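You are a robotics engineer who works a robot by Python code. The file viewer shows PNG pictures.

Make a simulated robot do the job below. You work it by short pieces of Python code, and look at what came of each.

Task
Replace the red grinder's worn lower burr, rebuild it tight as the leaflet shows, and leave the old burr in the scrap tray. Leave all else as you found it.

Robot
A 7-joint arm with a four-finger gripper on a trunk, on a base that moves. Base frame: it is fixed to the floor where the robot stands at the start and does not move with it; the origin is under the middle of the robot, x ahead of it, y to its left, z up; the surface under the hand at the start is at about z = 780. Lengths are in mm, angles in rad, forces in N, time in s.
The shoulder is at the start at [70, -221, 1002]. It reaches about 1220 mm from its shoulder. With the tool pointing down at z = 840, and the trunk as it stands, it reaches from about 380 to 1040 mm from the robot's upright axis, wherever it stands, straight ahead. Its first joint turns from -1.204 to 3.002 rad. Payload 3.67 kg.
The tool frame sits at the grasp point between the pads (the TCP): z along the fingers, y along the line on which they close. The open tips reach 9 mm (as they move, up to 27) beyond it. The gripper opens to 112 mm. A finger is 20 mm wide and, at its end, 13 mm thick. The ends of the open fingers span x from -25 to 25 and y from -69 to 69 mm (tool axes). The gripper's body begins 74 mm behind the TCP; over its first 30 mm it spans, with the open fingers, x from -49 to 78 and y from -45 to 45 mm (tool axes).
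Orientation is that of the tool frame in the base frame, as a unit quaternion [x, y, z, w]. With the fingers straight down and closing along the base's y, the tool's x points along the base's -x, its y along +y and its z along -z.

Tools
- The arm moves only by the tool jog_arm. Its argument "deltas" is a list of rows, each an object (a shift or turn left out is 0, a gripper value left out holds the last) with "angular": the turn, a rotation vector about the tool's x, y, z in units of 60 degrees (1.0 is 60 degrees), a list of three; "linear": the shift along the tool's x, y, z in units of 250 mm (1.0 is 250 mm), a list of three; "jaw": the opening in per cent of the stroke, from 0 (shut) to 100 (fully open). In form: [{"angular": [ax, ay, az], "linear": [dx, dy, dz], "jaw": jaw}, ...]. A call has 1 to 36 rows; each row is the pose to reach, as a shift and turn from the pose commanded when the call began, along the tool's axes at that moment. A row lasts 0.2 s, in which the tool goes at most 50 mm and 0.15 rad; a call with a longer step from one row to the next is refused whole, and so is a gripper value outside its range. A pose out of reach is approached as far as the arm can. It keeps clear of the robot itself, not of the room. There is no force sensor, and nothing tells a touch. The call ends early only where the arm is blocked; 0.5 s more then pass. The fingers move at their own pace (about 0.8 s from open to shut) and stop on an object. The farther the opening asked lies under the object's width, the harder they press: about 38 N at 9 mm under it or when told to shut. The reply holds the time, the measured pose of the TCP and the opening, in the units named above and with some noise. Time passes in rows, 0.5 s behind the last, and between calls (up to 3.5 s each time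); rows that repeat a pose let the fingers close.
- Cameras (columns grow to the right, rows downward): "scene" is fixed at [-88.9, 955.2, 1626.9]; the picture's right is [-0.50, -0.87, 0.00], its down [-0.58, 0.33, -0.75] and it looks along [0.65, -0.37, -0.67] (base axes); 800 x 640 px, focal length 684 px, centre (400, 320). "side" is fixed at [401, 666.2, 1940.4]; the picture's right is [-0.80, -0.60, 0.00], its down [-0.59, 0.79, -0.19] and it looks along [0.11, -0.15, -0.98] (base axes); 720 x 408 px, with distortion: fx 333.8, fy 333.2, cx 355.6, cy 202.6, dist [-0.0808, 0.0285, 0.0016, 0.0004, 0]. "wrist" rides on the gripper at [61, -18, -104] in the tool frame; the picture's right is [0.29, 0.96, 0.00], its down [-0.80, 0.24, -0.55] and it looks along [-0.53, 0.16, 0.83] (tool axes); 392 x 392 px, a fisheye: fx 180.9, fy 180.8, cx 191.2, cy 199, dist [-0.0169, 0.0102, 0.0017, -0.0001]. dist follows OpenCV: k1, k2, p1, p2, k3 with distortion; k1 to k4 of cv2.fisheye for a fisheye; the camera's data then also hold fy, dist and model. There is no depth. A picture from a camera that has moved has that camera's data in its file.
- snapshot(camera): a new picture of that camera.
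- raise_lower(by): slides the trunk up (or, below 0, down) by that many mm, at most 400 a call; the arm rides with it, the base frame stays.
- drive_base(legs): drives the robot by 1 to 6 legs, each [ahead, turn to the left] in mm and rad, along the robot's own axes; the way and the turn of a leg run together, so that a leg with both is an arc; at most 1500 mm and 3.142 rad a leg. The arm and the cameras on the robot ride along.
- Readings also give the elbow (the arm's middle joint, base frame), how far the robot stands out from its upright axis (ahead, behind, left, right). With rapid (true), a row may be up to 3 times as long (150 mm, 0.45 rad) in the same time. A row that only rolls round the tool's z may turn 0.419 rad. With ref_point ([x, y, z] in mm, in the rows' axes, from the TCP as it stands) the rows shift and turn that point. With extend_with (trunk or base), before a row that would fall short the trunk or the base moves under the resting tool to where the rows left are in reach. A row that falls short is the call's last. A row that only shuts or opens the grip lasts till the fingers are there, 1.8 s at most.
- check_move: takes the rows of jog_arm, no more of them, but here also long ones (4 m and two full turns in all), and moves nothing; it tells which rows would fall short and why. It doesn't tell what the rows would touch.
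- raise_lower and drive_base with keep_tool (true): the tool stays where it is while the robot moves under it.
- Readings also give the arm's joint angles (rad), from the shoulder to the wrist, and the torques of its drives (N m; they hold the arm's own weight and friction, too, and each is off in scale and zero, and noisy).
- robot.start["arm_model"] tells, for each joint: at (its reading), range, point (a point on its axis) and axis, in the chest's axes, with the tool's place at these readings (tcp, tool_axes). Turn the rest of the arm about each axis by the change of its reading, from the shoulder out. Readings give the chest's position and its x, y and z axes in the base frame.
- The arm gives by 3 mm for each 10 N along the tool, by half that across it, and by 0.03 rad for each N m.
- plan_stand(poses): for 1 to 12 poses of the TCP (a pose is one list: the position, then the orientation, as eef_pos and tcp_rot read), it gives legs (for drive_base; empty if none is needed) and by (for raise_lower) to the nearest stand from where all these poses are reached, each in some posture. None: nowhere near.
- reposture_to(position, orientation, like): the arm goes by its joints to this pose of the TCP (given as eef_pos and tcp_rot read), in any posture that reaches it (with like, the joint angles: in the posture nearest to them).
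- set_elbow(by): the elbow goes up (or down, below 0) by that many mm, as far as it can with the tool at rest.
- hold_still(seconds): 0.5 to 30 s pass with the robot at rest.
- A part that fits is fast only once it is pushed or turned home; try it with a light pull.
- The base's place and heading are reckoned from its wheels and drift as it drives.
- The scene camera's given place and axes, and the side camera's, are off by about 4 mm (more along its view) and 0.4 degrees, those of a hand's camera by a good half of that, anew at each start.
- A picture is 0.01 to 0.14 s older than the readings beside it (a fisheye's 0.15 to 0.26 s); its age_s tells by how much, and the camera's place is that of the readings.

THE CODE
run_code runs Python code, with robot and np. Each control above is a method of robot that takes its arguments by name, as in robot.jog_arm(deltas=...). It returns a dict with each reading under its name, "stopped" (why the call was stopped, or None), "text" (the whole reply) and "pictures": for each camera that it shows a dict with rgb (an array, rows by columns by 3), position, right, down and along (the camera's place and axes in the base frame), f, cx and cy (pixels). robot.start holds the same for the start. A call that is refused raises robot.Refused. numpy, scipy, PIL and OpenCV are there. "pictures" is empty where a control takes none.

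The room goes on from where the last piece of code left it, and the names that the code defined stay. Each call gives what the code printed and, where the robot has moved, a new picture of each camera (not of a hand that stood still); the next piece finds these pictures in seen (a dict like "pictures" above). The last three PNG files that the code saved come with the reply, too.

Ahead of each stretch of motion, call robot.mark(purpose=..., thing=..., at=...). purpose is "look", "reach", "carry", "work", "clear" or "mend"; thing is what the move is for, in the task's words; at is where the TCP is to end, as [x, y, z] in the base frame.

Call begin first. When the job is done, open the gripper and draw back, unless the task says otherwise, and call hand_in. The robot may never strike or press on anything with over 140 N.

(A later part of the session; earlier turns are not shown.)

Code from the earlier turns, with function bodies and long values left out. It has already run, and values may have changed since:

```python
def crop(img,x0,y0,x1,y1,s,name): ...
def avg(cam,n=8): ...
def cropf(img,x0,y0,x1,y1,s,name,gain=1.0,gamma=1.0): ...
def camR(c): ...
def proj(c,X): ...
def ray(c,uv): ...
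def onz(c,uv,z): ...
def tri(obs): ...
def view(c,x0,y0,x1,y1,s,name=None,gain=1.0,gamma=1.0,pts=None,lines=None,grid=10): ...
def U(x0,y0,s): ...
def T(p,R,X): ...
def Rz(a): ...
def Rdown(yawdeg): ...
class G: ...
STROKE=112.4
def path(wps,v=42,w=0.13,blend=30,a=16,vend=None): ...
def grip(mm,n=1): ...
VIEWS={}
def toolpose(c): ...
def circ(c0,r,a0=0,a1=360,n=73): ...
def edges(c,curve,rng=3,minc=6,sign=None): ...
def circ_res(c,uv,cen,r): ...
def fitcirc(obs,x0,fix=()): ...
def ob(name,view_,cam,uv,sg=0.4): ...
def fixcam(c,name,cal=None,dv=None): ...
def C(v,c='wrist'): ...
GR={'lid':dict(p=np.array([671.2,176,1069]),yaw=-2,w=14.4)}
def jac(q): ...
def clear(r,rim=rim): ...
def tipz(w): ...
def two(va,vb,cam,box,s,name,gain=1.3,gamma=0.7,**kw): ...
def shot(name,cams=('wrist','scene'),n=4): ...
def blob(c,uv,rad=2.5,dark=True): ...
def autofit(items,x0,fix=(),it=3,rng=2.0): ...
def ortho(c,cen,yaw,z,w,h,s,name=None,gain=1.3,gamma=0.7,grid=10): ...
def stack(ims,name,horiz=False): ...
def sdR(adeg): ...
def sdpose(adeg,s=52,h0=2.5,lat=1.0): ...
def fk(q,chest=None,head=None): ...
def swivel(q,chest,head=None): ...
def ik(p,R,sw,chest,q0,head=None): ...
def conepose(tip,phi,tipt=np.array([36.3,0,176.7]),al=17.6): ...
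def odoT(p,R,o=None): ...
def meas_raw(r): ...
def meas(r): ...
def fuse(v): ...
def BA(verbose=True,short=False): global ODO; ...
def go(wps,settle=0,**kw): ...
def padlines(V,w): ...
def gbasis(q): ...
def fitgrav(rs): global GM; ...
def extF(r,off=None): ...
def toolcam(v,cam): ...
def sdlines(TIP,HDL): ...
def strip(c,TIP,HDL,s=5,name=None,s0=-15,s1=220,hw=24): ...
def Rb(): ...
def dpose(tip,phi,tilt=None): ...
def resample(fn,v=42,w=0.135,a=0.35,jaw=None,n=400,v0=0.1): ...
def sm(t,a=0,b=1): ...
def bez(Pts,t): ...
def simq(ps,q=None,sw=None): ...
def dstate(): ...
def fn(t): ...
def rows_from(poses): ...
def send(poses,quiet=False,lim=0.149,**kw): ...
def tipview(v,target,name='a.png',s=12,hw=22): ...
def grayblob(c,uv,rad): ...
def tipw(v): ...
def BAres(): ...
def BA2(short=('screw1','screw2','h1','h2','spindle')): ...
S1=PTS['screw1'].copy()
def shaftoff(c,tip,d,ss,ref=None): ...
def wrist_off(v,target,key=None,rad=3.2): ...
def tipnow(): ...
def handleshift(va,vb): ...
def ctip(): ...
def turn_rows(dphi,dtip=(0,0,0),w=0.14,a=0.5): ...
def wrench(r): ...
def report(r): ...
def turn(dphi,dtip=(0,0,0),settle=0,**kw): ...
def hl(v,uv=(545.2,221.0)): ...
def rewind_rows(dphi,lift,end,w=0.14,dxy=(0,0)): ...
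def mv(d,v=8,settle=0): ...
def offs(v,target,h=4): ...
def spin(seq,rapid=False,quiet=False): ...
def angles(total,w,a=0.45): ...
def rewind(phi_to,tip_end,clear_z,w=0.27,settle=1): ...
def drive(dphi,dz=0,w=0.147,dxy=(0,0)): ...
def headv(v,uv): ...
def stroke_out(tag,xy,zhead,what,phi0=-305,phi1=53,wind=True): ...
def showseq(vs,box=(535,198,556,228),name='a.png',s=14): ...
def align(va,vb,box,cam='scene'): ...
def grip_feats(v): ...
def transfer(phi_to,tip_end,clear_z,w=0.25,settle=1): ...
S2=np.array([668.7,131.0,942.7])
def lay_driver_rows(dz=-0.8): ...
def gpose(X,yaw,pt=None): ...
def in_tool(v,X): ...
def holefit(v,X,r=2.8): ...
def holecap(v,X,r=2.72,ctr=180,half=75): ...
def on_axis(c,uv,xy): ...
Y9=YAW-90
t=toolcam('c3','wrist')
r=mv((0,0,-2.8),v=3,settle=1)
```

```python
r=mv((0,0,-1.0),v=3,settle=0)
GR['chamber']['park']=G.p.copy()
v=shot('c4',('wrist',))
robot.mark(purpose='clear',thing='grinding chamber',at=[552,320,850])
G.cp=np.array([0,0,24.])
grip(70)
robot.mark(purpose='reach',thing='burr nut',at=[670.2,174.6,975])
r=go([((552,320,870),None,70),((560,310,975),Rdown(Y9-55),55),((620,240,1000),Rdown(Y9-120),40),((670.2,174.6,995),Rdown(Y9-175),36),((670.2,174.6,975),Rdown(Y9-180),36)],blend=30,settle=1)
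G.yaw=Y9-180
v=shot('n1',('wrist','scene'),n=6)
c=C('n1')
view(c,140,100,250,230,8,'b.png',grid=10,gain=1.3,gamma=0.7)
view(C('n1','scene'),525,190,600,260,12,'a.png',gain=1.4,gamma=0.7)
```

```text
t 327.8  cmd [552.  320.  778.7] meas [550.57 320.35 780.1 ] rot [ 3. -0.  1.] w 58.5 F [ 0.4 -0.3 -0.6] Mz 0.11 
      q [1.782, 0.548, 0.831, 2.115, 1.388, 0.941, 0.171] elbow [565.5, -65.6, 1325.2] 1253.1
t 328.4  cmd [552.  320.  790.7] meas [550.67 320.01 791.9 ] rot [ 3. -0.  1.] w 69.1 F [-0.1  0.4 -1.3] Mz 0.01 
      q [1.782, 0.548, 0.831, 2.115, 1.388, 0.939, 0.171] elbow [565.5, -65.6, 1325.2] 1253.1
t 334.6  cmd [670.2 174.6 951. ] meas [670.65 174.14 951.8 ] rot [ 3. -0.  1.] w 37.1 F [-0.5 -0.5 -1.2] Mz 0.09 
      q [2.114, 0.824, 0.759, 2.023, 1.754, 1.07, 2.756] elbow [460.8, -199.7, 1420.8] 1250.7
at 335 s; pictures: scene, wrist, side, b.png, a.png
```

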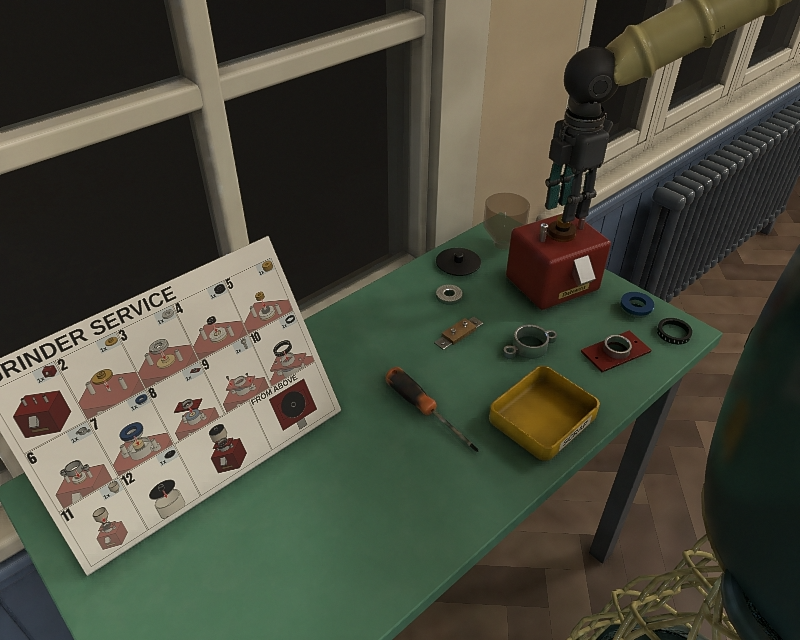

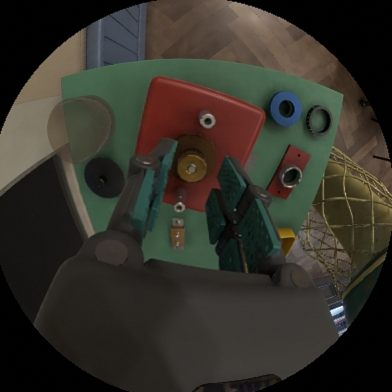

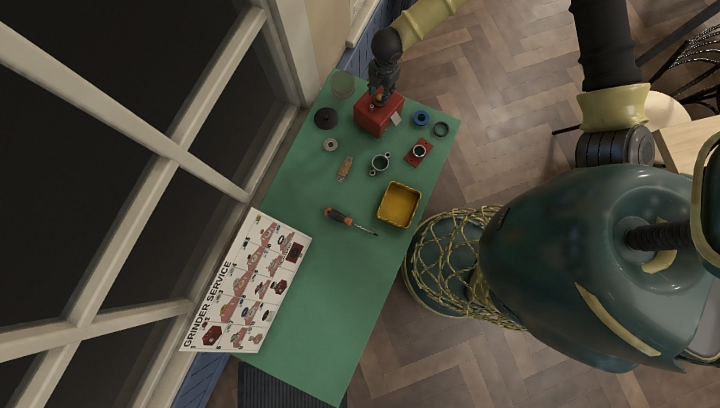

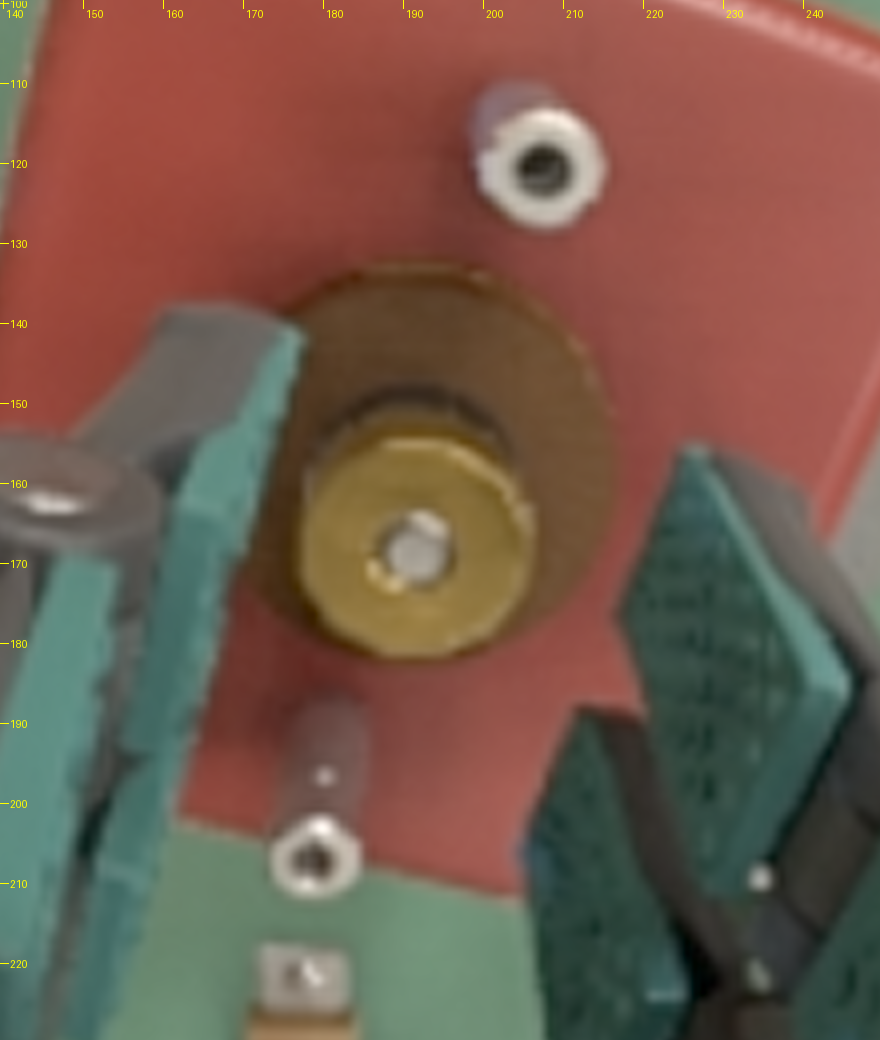

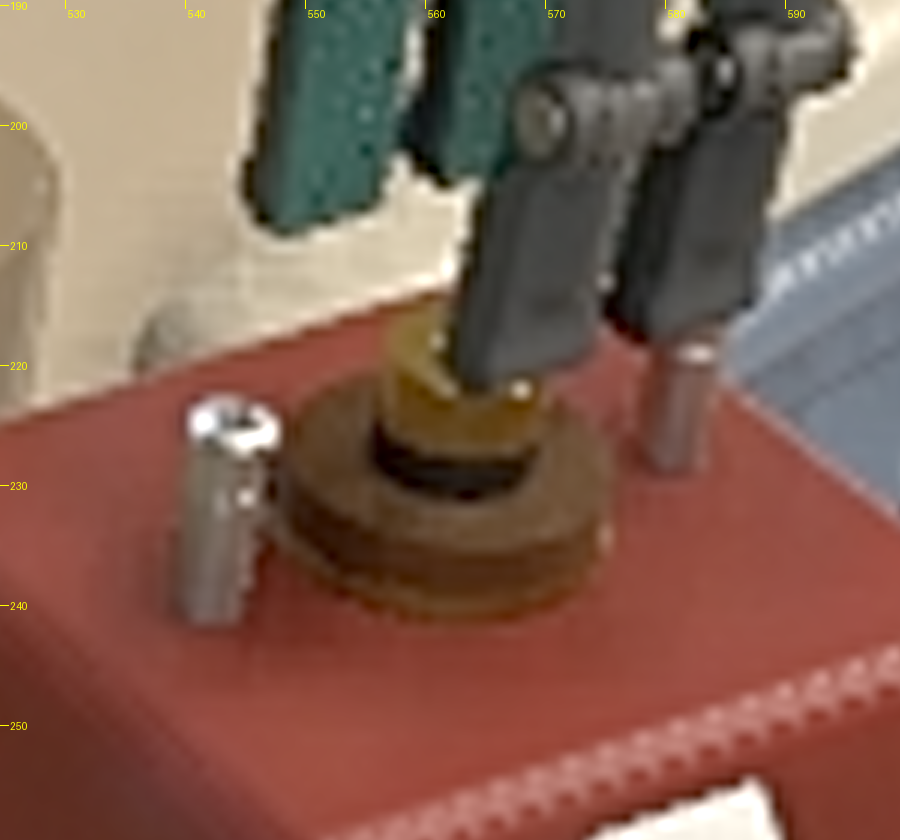

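```python
c=C('n1'); s=C('n1','scene')
x=autofit([(c,0,360)],[670.2,174.6,933,12.75],fix=(2,),rng=2.5); print('nut',x,in_tool('n1',x[0][:3]))
for nm,S in (('S1',S1),('S2',S2)):
    x=autofit([(c,0,360)],[*S[:2],933,2.8],fix=(2,),rng=1.5); print(nm,x,in_tool('n1',x[0][:3]))
# two opposite wrist views give the height and the axis
x=autofit([(c,0,360),(C('c1'),0,360),(C('c2'),0,360)],[670,174.6,933,12.75],rng=2.5); print('nut 3 views',x)
A0=(670.2,174.7)
L=[circ([*A0,z],r,90,220) for z,r in ((933,12.75),(921,12.75),(915,12.5),(914,25),(906,25),(902,25))]
a=view(s,540,205,590,250,18,None,gain=1.8,gamma=0.7); b=view(s,540,205,590,250,18,None,gain=1.8,gamma=0.7,lines=L)
stack([a,b],'a.png',True)
def nutang(v,z=933,cen=None,r0=12.6):
    c=C(v); cen=autofit([(c,0,360)],[670,174.6,z,r0],fix=(2,),rng=2.5)[0] if cen is None else cen
    e=edges(c,circ(cen[:3],cen[3],0,357,120),rng=1.2); P=onz(c,e,z)[:,:2]-cen[:2]
    th=np.arctan2(P[:,1],P[:,0]); rr=np.hypot(*P.T); out={}
    for n in (8,10,12,14,16):
        B=np.stack([np.ones_like(th),np.cos(th),np.sin(th),np.cos(2*th),np.sin(2*th),np.cos(n*th),np.sin(n*th)],1); k=np.linalg.lstsq(B,rr,rcond=None)[0]
        out[n]=(round(np.hypot(k[5],k[6]),3),round(np.degrees(np.arctan2(k[6],k[5]))/n%(360/n),1))
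    return cen.round(2),out
for k in ('c1','c2','c3','n1'): print(k,nutang(k))
stack([ortho(C(k),A0,0,933,40,40,12,None) for k in ('c2','n1')],'b.png',True)
```

```text
nut (array([670.76, 175.34, 933.  ,  12.93]), 0.57, [59]) [-0.51 -0.19 42.64]
S1 (array([672.74, 219.32, 933.  ,   2.69]), 0.28, [60]) [-44.53  -0.34  42.82]
S2 (array([669.04, 131.34, 933.  ,   2.83]), 0.06, [60]) [43.53 -0.31 42.45]
nut 3 views (array([669.86, 174.68, 933.57,  12.74]), 0.7, [59, 60, 60])
c1 (array([669.23, 174.41, 933.  ,  12.75]), {8: (np.float64(0.041), np.float64(17.3)), 10: (np.float64(0.019), np.float64(9.1)), 12: (np.float64(0.154), np.float64(27.3)), 14: (np.float64(0.027), np.float64(7.9)), 16: (np.float64(0.014), np.float64(14.6))})
c2 (array([670.04, 174.21, 933.  ,  12.77]), {8: (np.float64(0.01), np.float64(11.7)), 10: (np.float64(0.022), np.float64(23.2)), 12: (np.float64(0.194), np.float64(28.0)), 14: (np.float64(0.02), np.float64(13.6)), 16: (np.float64(0.009), np.float64(17.7))})
c3 (array([670.46, 172.94, 933.  ,  12.9 ]), {8: (np.float64(0.048), np.float64(35.8)), 10: (np.float64(0.031), np.float64(31.3)), 12: (np.float64(0.141), np.float64(26.1)), 14: (np.float64(0.029), np.float64(13.9)), 16: (np.float64(0.006), np.float64(5.0))})
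n1 (array([670.77, 175.34, 933.  ,  12.94]), {8: (np.float64(0.07), np.float64(35.0)), 10: (np.float64(0.07), np.float64(28.1)), 12: (np.float64(0.084), np.float64(25.2)), 14: (np.float64(0.094), np.float64(13.1)), 16: (np.float64(0.063), np.float64(9.4))})
at 335 s; pictures: a.png, b.png
```

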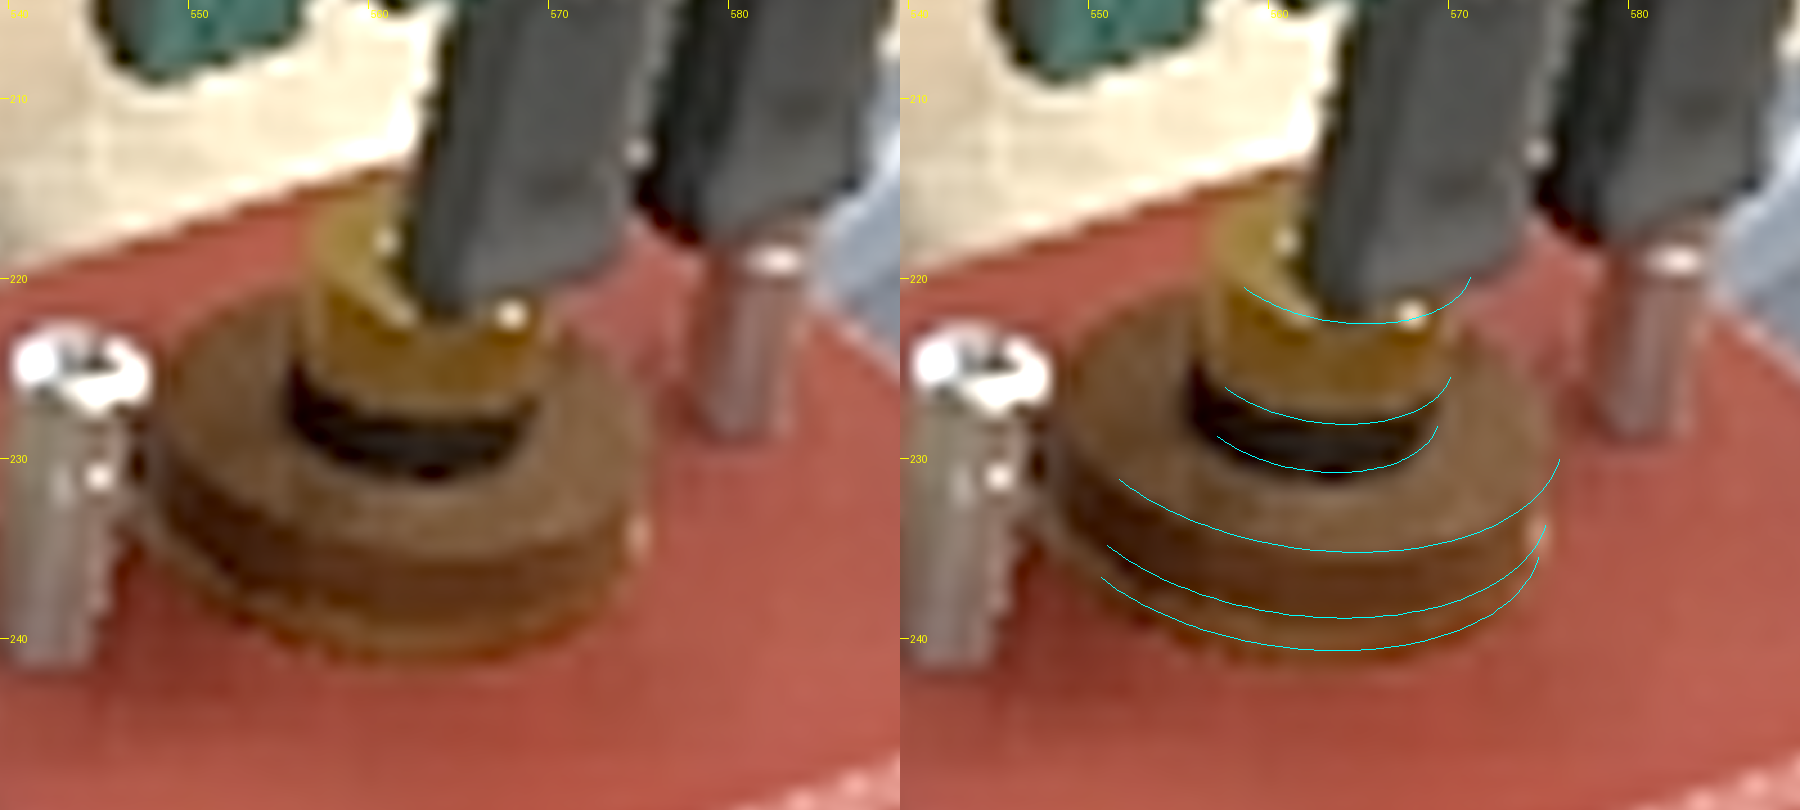

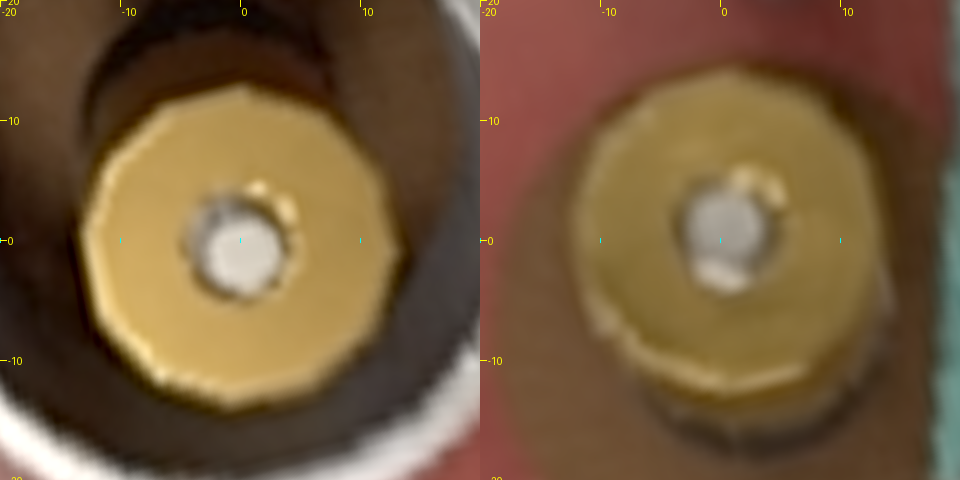

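```python
NX=np.array([670.25,174.55])
def roll(ddeg,w=0.40,dz=0,rapid=False,quiet=False,tail=0):
    """turn about the vertical tool axis; ddeg>0 is anticlockwise seen from above"""
    A=angles(np.radians(ddeg),w); A=np.r_[A,[A[-1]]*tail]
    k=int(np.ceil(len(A)/36)); n=int(np.ceil(len(A)/k)); a0=0; p0=G.p.copy(); y0=G.yaw
    for i in range(0,len(A),n):
        ch=A[i:i+n]
        rows=[{'angular':[0,0,float(-(a-a0)/(np.pi/3))],'linear':[0,0,float(-dz*(a-a0)/A[-1]/250)],'jaw':G.jaw} for a in ch]
        r=robot.jog_arm(deltas=rows,**(dict(rapid=True) if rapid else {}))
        a0=ch[-1]; G.yaw=y0+np.degrees(a0); G.R=Rdown(G.yaw); G.p=p0+[0,0,dz*a0/A[-1]]
        G.last=r; G.log.append(dict(p=G.p.copy(),R=G.R.copy(),jaw=G.jaw,r=r))
        if not quiet or r['stopped']: report(r)
        if r['stopped'] or 'short' in r['text']: print(r['text']); raise RuntimeError('stopped')
    return r
robot.mark(purpose='reach',thing='burr nut',at=[*NX,951])
r=go([((*NX,951),None,34)],v=12)
r=grip(12)
v=shot('n2',('wrist',)); print(nutang('n2'))
robot.mark(purpose='work',thing='burr nut',at=[*NX,951])
r=roll(10,w=0.06,tail=1)
v=shot('n3',('wrist','scene')); print(nutang('n3'))
stack([view(C(k),150,130,240,220,7,None,gain=1.3,gamma=0.7) for k in ('n2','n3')],'a.png',True)
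```

```text
t 335.6  cmd [670.25 174.55 927.  ] meas [671.45 174.31 927.7 ] rot [ 6. -0.  1.] w 34.5 F [-0.7  0.4 -0.5] Mz 0.05 
      q [2.08, 0.812, 0.745, 2.014, 1.726, 1.035, 2.766] elbow [469.9, -194.7, 1410.3] 1250.7
t 336.4  cmd [670.25 174.55 927.  ] meas [669.95 174.31 926.4 ] rot [ 6. -0.  4.] w 23.6 F [ 1.3  0.8 -0.2] Mz 0.06 
      q [2.082, 0.813, 0.745, 2.016, 1.726, 1.035, 2.768] elbow [469.2, -192.6, 1411.7] 1250.7
(array([670.62, 173.76, 933.  ,  12.46]), {8: (np.float64(0.093), np.float64(8.0)), 10: (np.float64(0.062), np.float64(13.5)), 12: (np.float64(0.088), np.float64(29.2)), 14: (np.float64(0.044), np.float64(8.6)), 16: (np.float64(0.028), np.float64(21.7))})
t 337.7  cmd [670.25 174.55 927.  ] meas [669.88 174.27 926.4 ] rot [ 4. -1. -6.] w 23.6 F [ 2.1  0.5 -0.7] Mz -0.01 
      q [2.079, 0.815, 0.752, 2.016, 1.723, 1.04, 2.602] elbow [468.3, -193.5, 1409.0] 1250.7
(array([670.22, 174.47, 933.  ,  12.48]), {8: (np.float64(0.07), np.float64(14.5)), 10: (np.float64(0.038), np.float64(30.9)), 12: (np.float64(0.13), np.float64(6.9)), 14: (np.float64(0.05), np.float64(18.0)), 16: (np.float64(0.009), np.float64(4.2))})
at 338 s; pictures: scene, wrist, side, a.png
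```

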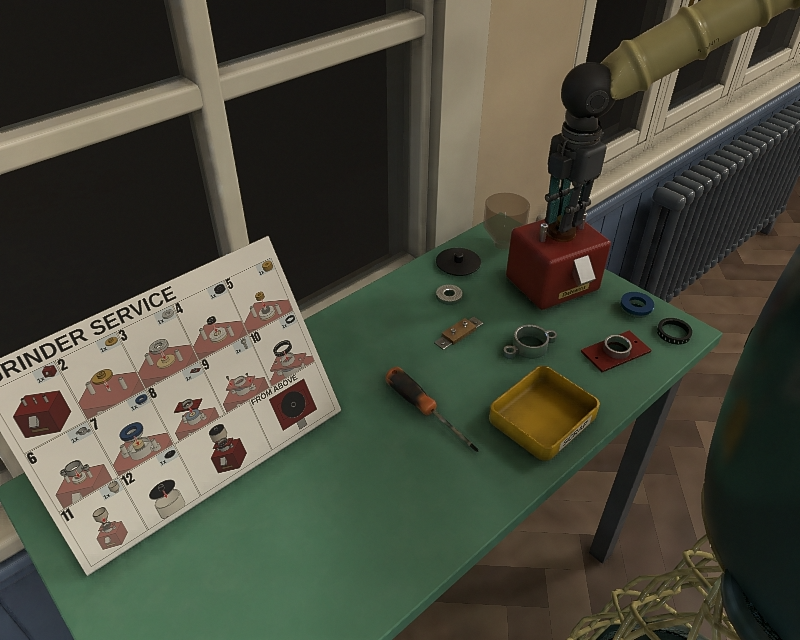

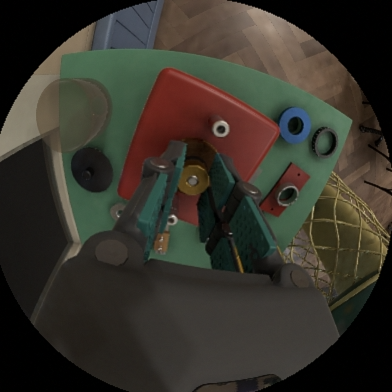

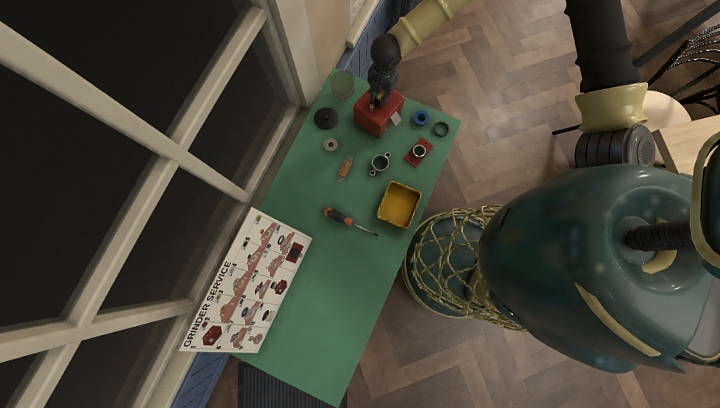

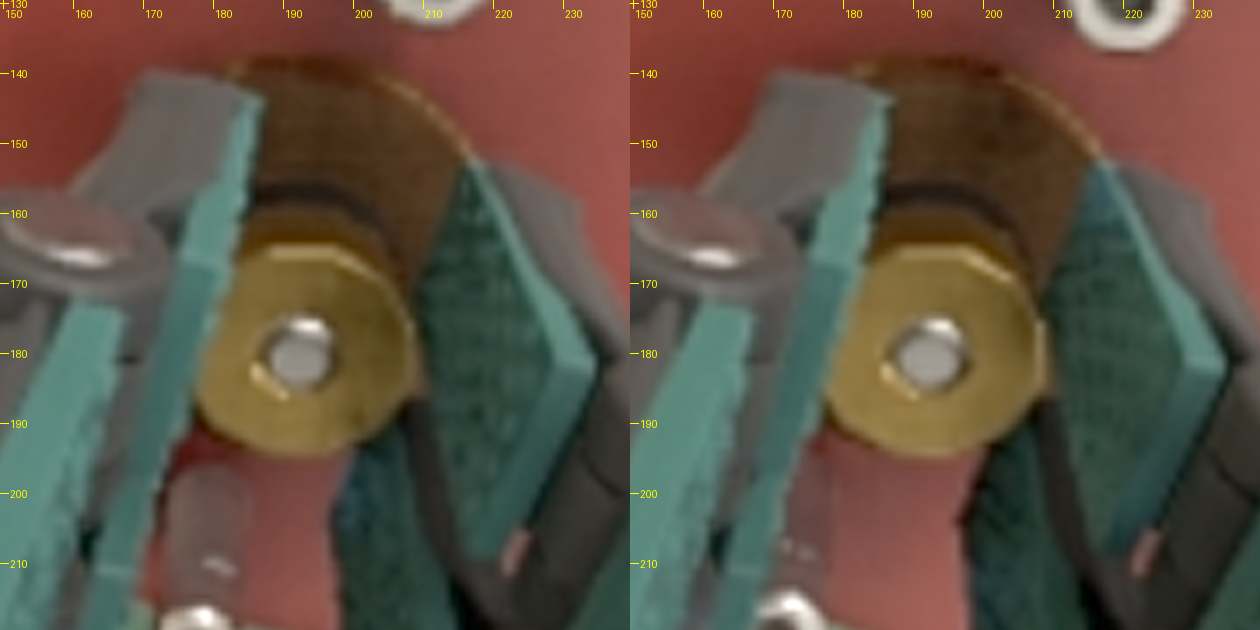

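```python
r=roll(42.45-G.yaw,w=0.30,dz=0,tail=1)
NT=315
v=shot('n4',('wrist','scene')); print(nutang('n4'))
stack([view(C(k),150,130,240,220,7,None,gain=1.3,gamma=0.7) for k in ('n3','n4')],'a.png',True)
view(C('n4','scene'),525,190,600,260,12,'b.png',gain=1.6,gamma=0.7)
```

```text
t 342.2  cmd [670.25 174.55 927.  ] meas [671.04 174.91 928.  ] rot [ 1. -4.  6.] w 23.6 F [0.9 0.7 1.5] Mz 0.11 
      q [1.944, 0.892, 0.937, 2.016, 1.641, 1.169, -2.714] elbow [465.5, -218.9, 1360.4] 1251.0
(array([671.3 , 175.68, 933.  ,  12.33]), {8: (np.float64(0.159), np.float64(44.9)), 10: (np.float64(0.122), np.float64(16.5)), 12: (np.float64(0.087), np.float64(1.0)), 14: (np.float64(0.027), np.float64(20.7)), 16: (np.float64(0.029), np.float64(4.6))})
at 342 s; pictures: scene, wrist, side, a.png, b.png
```

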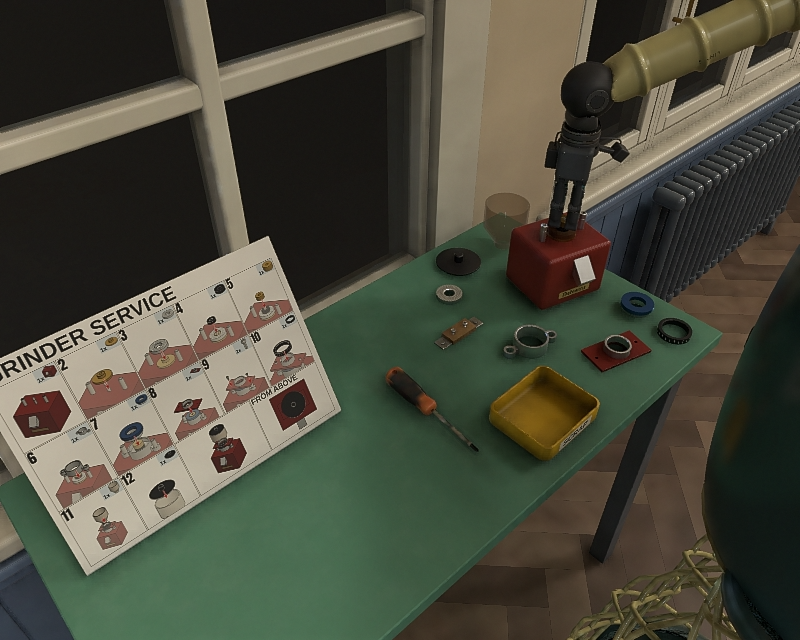

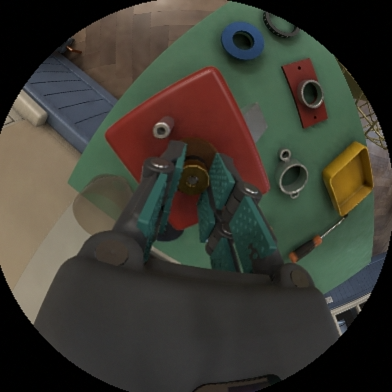

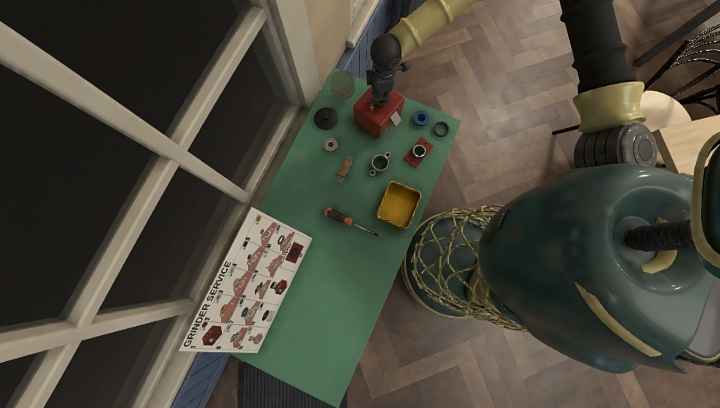

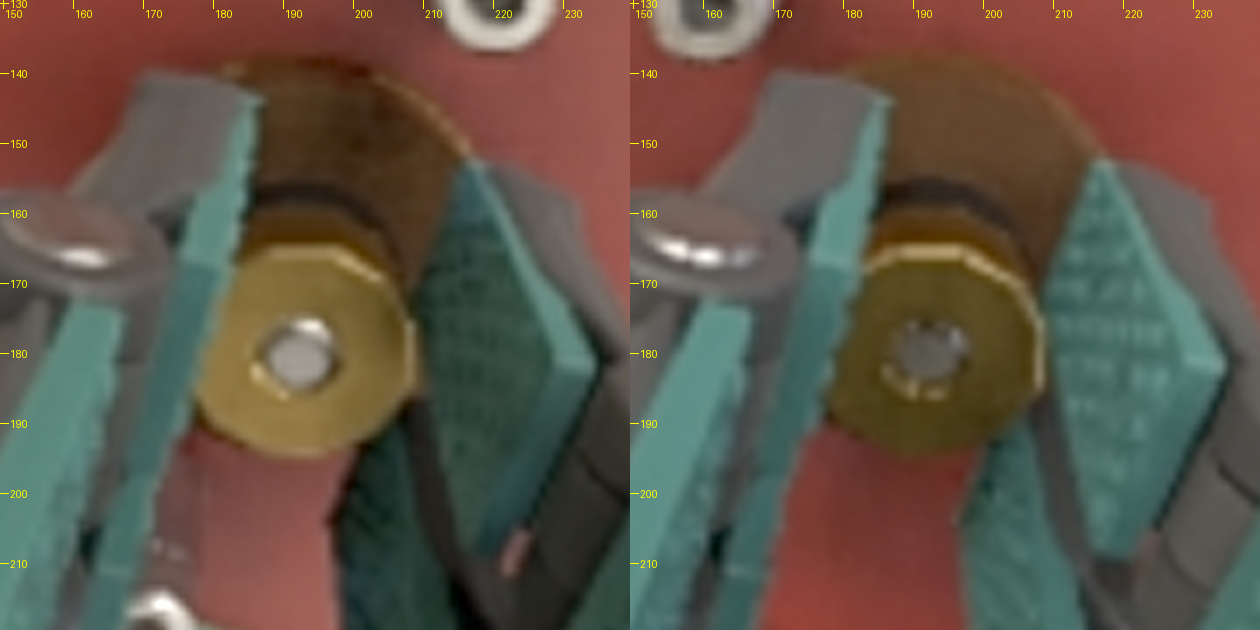

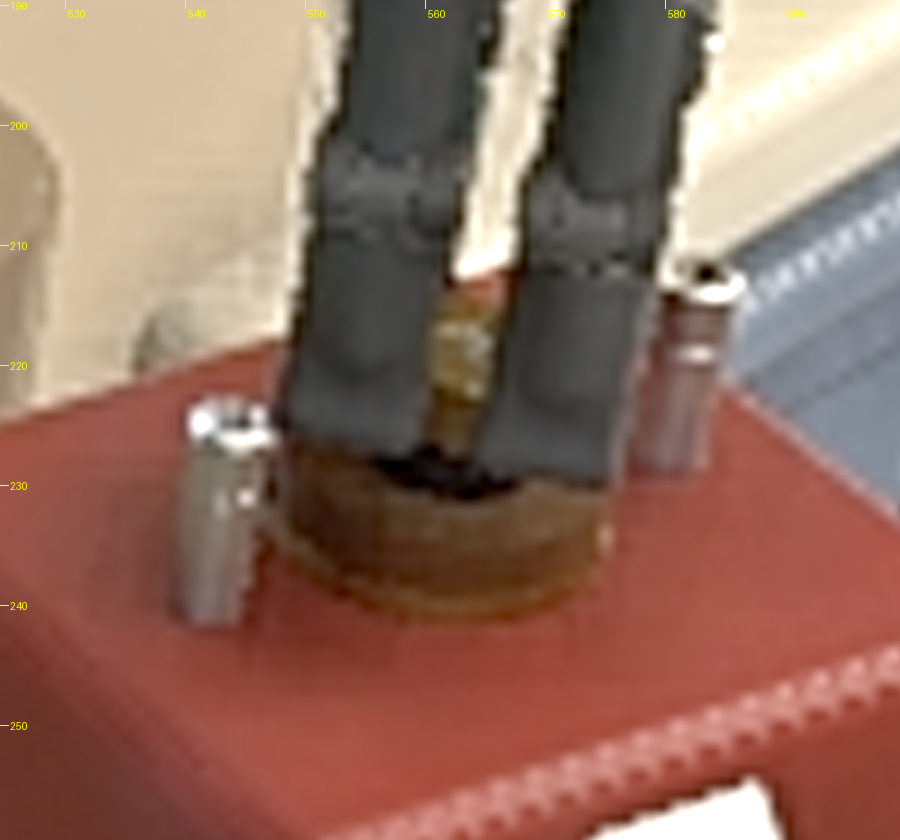

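```python
def rseq(seq,rapid=True,quiet=False):
    """seq: (yaw in deg, z, jaw mm) about the present vertical tool axis"""
    k=int(np.ceil(len(seq)/36)); n=int(np.ceil(len(seq)/k))
    for i in range(0,len(seq),n):
        ch=seq[i:i+n]
        rows=[{'angular':[0,0,float(-(y-G.yaw)/60)],'linear':[0,0,float(-(z-G.p[2])/250)],'jaw':float(j/STROKE*100)} for y,z,j in ch]
        r=robot.jog_arm(deltas=rows,**(dict(rapid=True) if rapid else {}))
        G.yaw=ch[-1][0]; G.R=Rdown(G.yaw); G.p=np.array([G.p[0],G.p[1],ch[-1][1]]); G.jaw=ch[-1][2]/STROKE*100
        G.last=r; G.log.append(dict(p=G.p.copy(),R=G.R.copy(),jaw=G.jaw,r=r))
        if not quiet or r['stopped']: report(r)
        if r['stopped'] or 'short' in r['text']: print(r['text']); raise RuntimeError('stopped')
    return r
def nut_regrip(yaw_to,z_end,zc=965.5,op=33,w=0.36):
    y0,z0=G.yaw,G.p[2]; zc=max(zc,z0,z_end)
    A=np.degrees(angles(np.radians(yaw_to-y0),w)); N=len(A)
    seq=[(y0,z0,op),(y0,z0+(zc-z0)*0.55,op),(y0,zc,op)] if zc-z0>1 else [(y0,z0,op)]
    seq+=[(y0+a,zc,op) for a in A[:-1]]+[(yaw_to,(zc+z_end)/2,op),(yaw_to,z_end,op),(yaw_to,z_end,op)]
    rseq(seq,quiet=True)
    return grip(12)
YA,YB=-272.55,42.45
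robot.mark(purpose='work',thing='burr nut',at=[*NX,954])
r=nut_regrip(YA,951.9)
v=shot('n5',('wrist',))
r=roll(315,w=0.33,dz=2.4,rapid=True,tail=1); NT+=315
v=shot('n6',('wrist','scene'))
stack([view(C(k),150,130,240,220,7,None,gain=1.3,gamma=0.7) for k in ('n5','n6')],'a.png',True)
```

```text
t 347.8  cmd [670.25 174.55 927.9 ] meas [671.22 173.27 927.8 ] rot [ 4. -7.  3.] w 22.7 F [ 1.1  1.8 -1.7] Mz 0.04 
      q [2.107, 0.796, 0.71, 2.019, 1.733, 1.009, 2.77] elbow [469.3, -187.7, 1422.8] 1251.1
t 351.8  cmd [670.25 174.55 930.3 ] meas [669.89 173.5  928.4 ] rot [1. 3. 4.] w 22.7 F [ 1.5  0.8 -4.7] Mz 0.16 
      q [1.965, 0.883, 0.913, 2.016, 1.656, 1.157, -2.714] elbow [466.6, -219.3, 1366.2] 1250.6
at 352 s; pictures: scene, wrist, side, a.png
```

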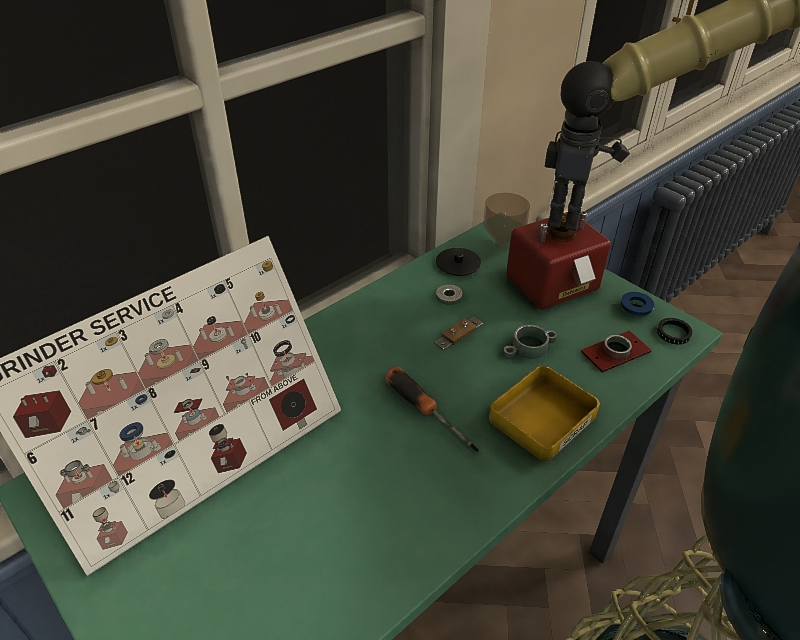

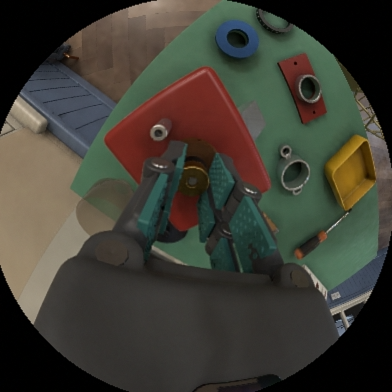

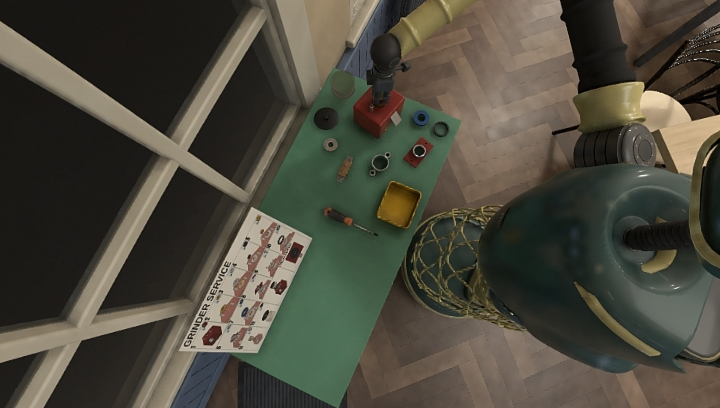

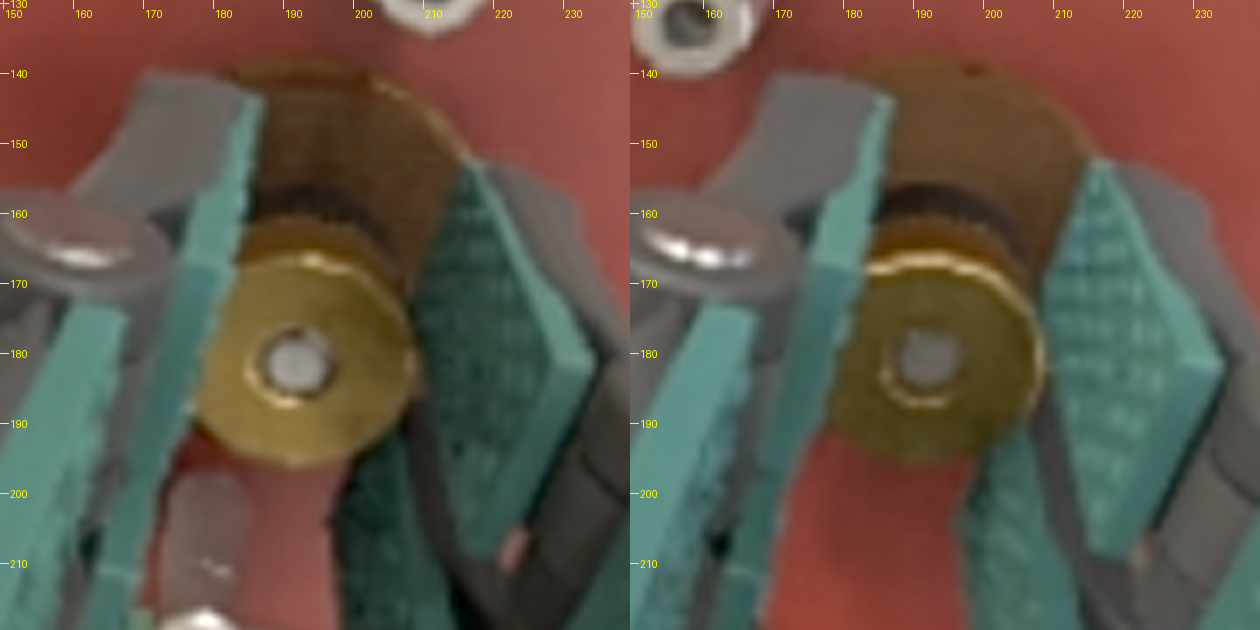

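```python
def Fz_avg(vname):
    return wrench(VIEWS[vname]['r'])[2]
kk=2
for i in range(3):
    r=nut_regrip(YA,951+0.875*kk)
    r=roll(315,w=0.33,dz=2.6,rapid=True,tail=1); NT+=315; kk+=1
    v=shot('n7_%d'%kk,('wrist',))
    f=wrench(r)[2]; print('turns',NT/360,'Fz',f)
    if f>-3.0: break
stack([view(C(k),150,130,240,220,6,None,gain=1.3,gamma=0.7) for k in ['n7_%d'%j for j in range(3,kk+1)]],'a.png',True)
```

```text
t 357.5  cmd [670.25 174.55 928.75] meas [671.88 173.81 929.3 ] rot [ 1. -1.  1.] w 23.7 F [-0.3 -0.1 -1.2] Mz -0.02 
      q [2.131, 0.773, 0.674, 2.016, 1.761, 0.983, 2.761] elbow [471.8, -182.5, 1430.9] 1251.4
t 361.5  cmd [670.25 174.55 931.35] meas [671.95 175.17 929.6 ] rot [0. 0. 4.] w 23.7 F [ 1.3  1.  -4.6] Mz 0.22 
      q [1.972, 0.88, 0.901, 2.016, 1.656, 1.147, -2.712] elbow [464.6, -218.4, 1371.8] 1253.1
turns 2.625 Fz -4.577263658841077
t 366.9  cmd [670.25 174.55 929.62] meas [670.35 174.11 930.9 ] rot [ 6. -0. -2.] w 22.7 F [ 2.  -0.1 -0.8] Mz 0.05 
      q [2.157, 0.752, 0.637, 2.016, 1.785, 0.951, 2.751] elbow [468.3, -171.2, 1446.8] 1252.7
t 370.9  cmd [670.25 174.55 932.23] meas [669.95 174.27 931.1 ] rot [0. 0. 6.] w 22.7 F [ 1.4  0.2 -2.2] Mz 0.09 
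      q [1.979, 0.876, 0.894, 2.016, 1.663, 1.145, -2.716] elbow [463.9, -212.8, 1370.7] 1253.4
turns 3.5 Fz -2.1637850137862107
at 371 s; pictures: scene, wrist, side, a.png
```

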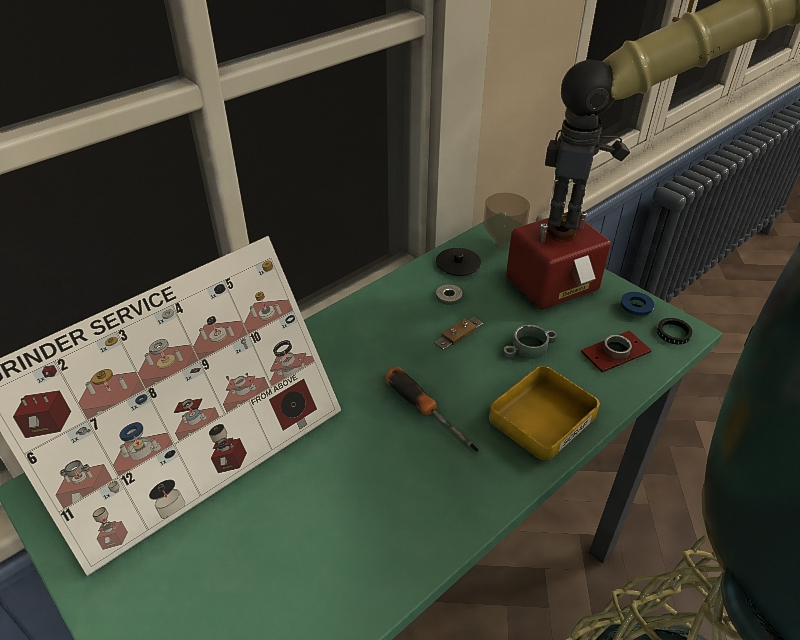

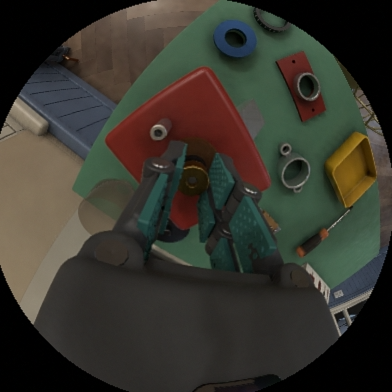

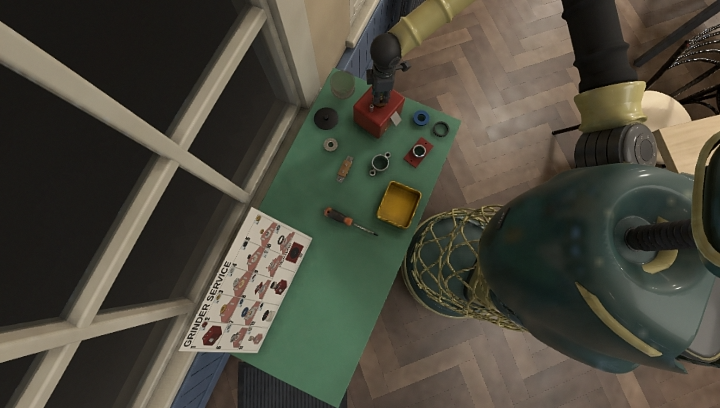

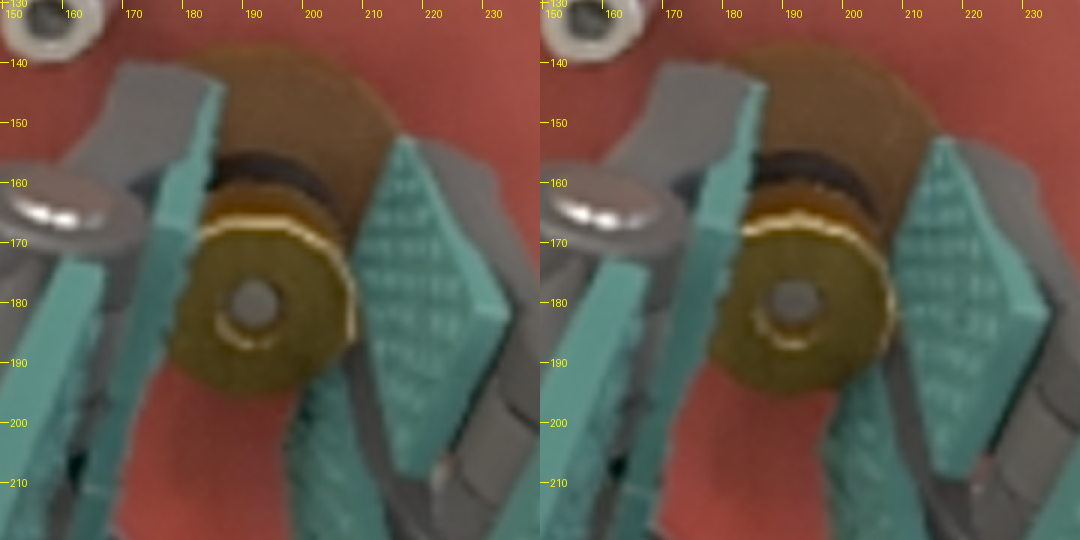

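```python
r=mv((0,0,2.5),v=3,settle=1)
v=shot('n8',('wrist',))
stack([view(C(k),150,130,240,220,6,None,gain=1.3,gamma=0.7) for k in ['n7_4','n8']],'a.png',True)
```

```text
t 371.3  cmd [670.25 174.55 934.73] meas [670.   174.15 931.1 ] rot [-1.  2.  6.] w 22.7 F [  2.2   1.8 -11.3] Mz 0.06 
      q [1.981, 0.878, 0.894, 2.016, 1.663, 1.145, -2.716] elbow [466.8, -216.4, 1373.2] 1253.0
at 371 s; pictures: scene, wrist, side, a.png
```

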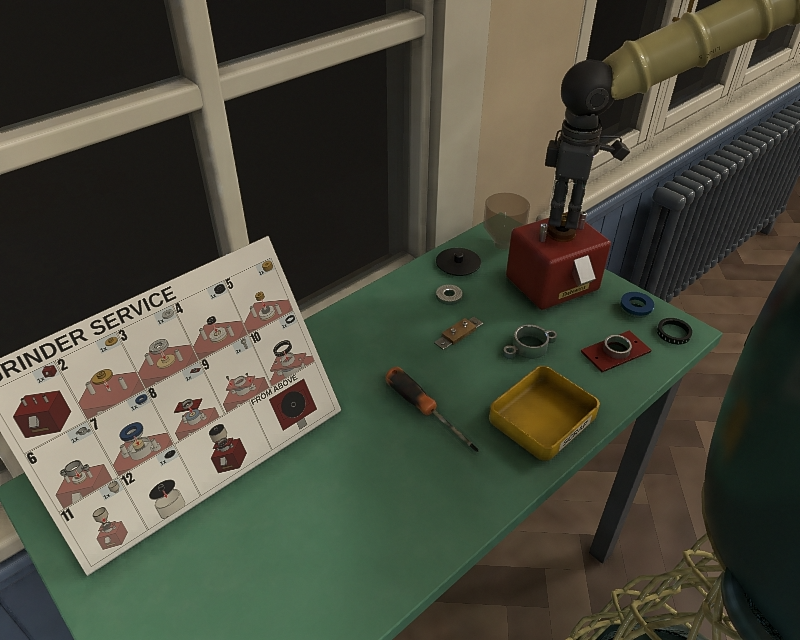

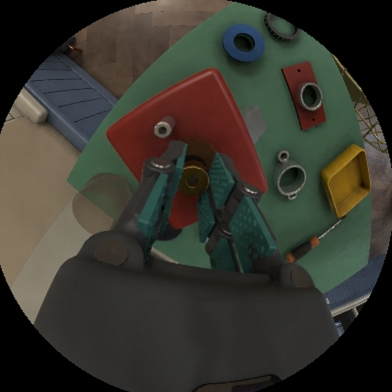

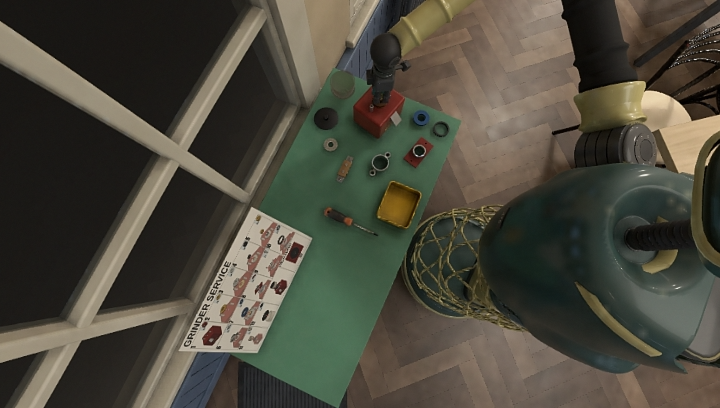

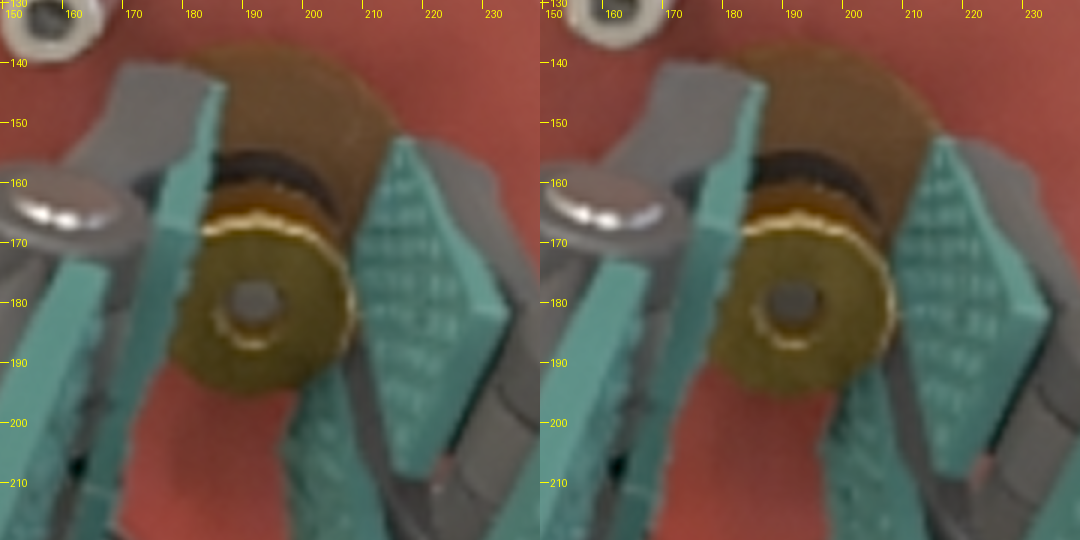

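```python
for i in range(3):
    r=nut_regrip(YA,951+0.875*kk)
    r=roll(315,w=0.33,dz=3.6,rapid=True,tail=1); NT+=315; kk+=1
    v=shot('n7_%d'%kk,('wrist',))
    f=wrench(r)[2]; print('turns',NT/360,'Fz',f)
    if f>-3.5: break
stack([view(C(k),150,130,240,220,6,None,gain=1.3,gamma=0.7) for k in ['n7_%d'%j for j in range(5,kk+1)]],'a.png',True)
```

```text
t 376.7  cmd [670.25 174.55 930.5 ] meas [669.85 174.77 930.6 ] rot [ 8. -0. -2.] w 23.7 F [ 1.8 -0.4  0.4] Mz -0.02 
      q [2.178, 0.735, 0.609, 2.018, 1.806, 0.93, 2.744] elbow [468.6, -165.4, 1452.9] 1249.6
t 380.9  cmd [670.25 174.55 934.1 ] meas [669.96 173.08 934.  ] rot [ 4. -0.  6.] w 23.7 F [ 1.6  0.3 -2.4] Mz -0.04 
      q [1.988, 0.876, 0.887, 2.018, 1.669, 1.14, -2.719] elbow [465.9, -215.4, 1375.7] 1253.5
turns 4.375 Fz -2.3855770973638912
at 381 s; pictures: scene, wrist, side, a.png
```

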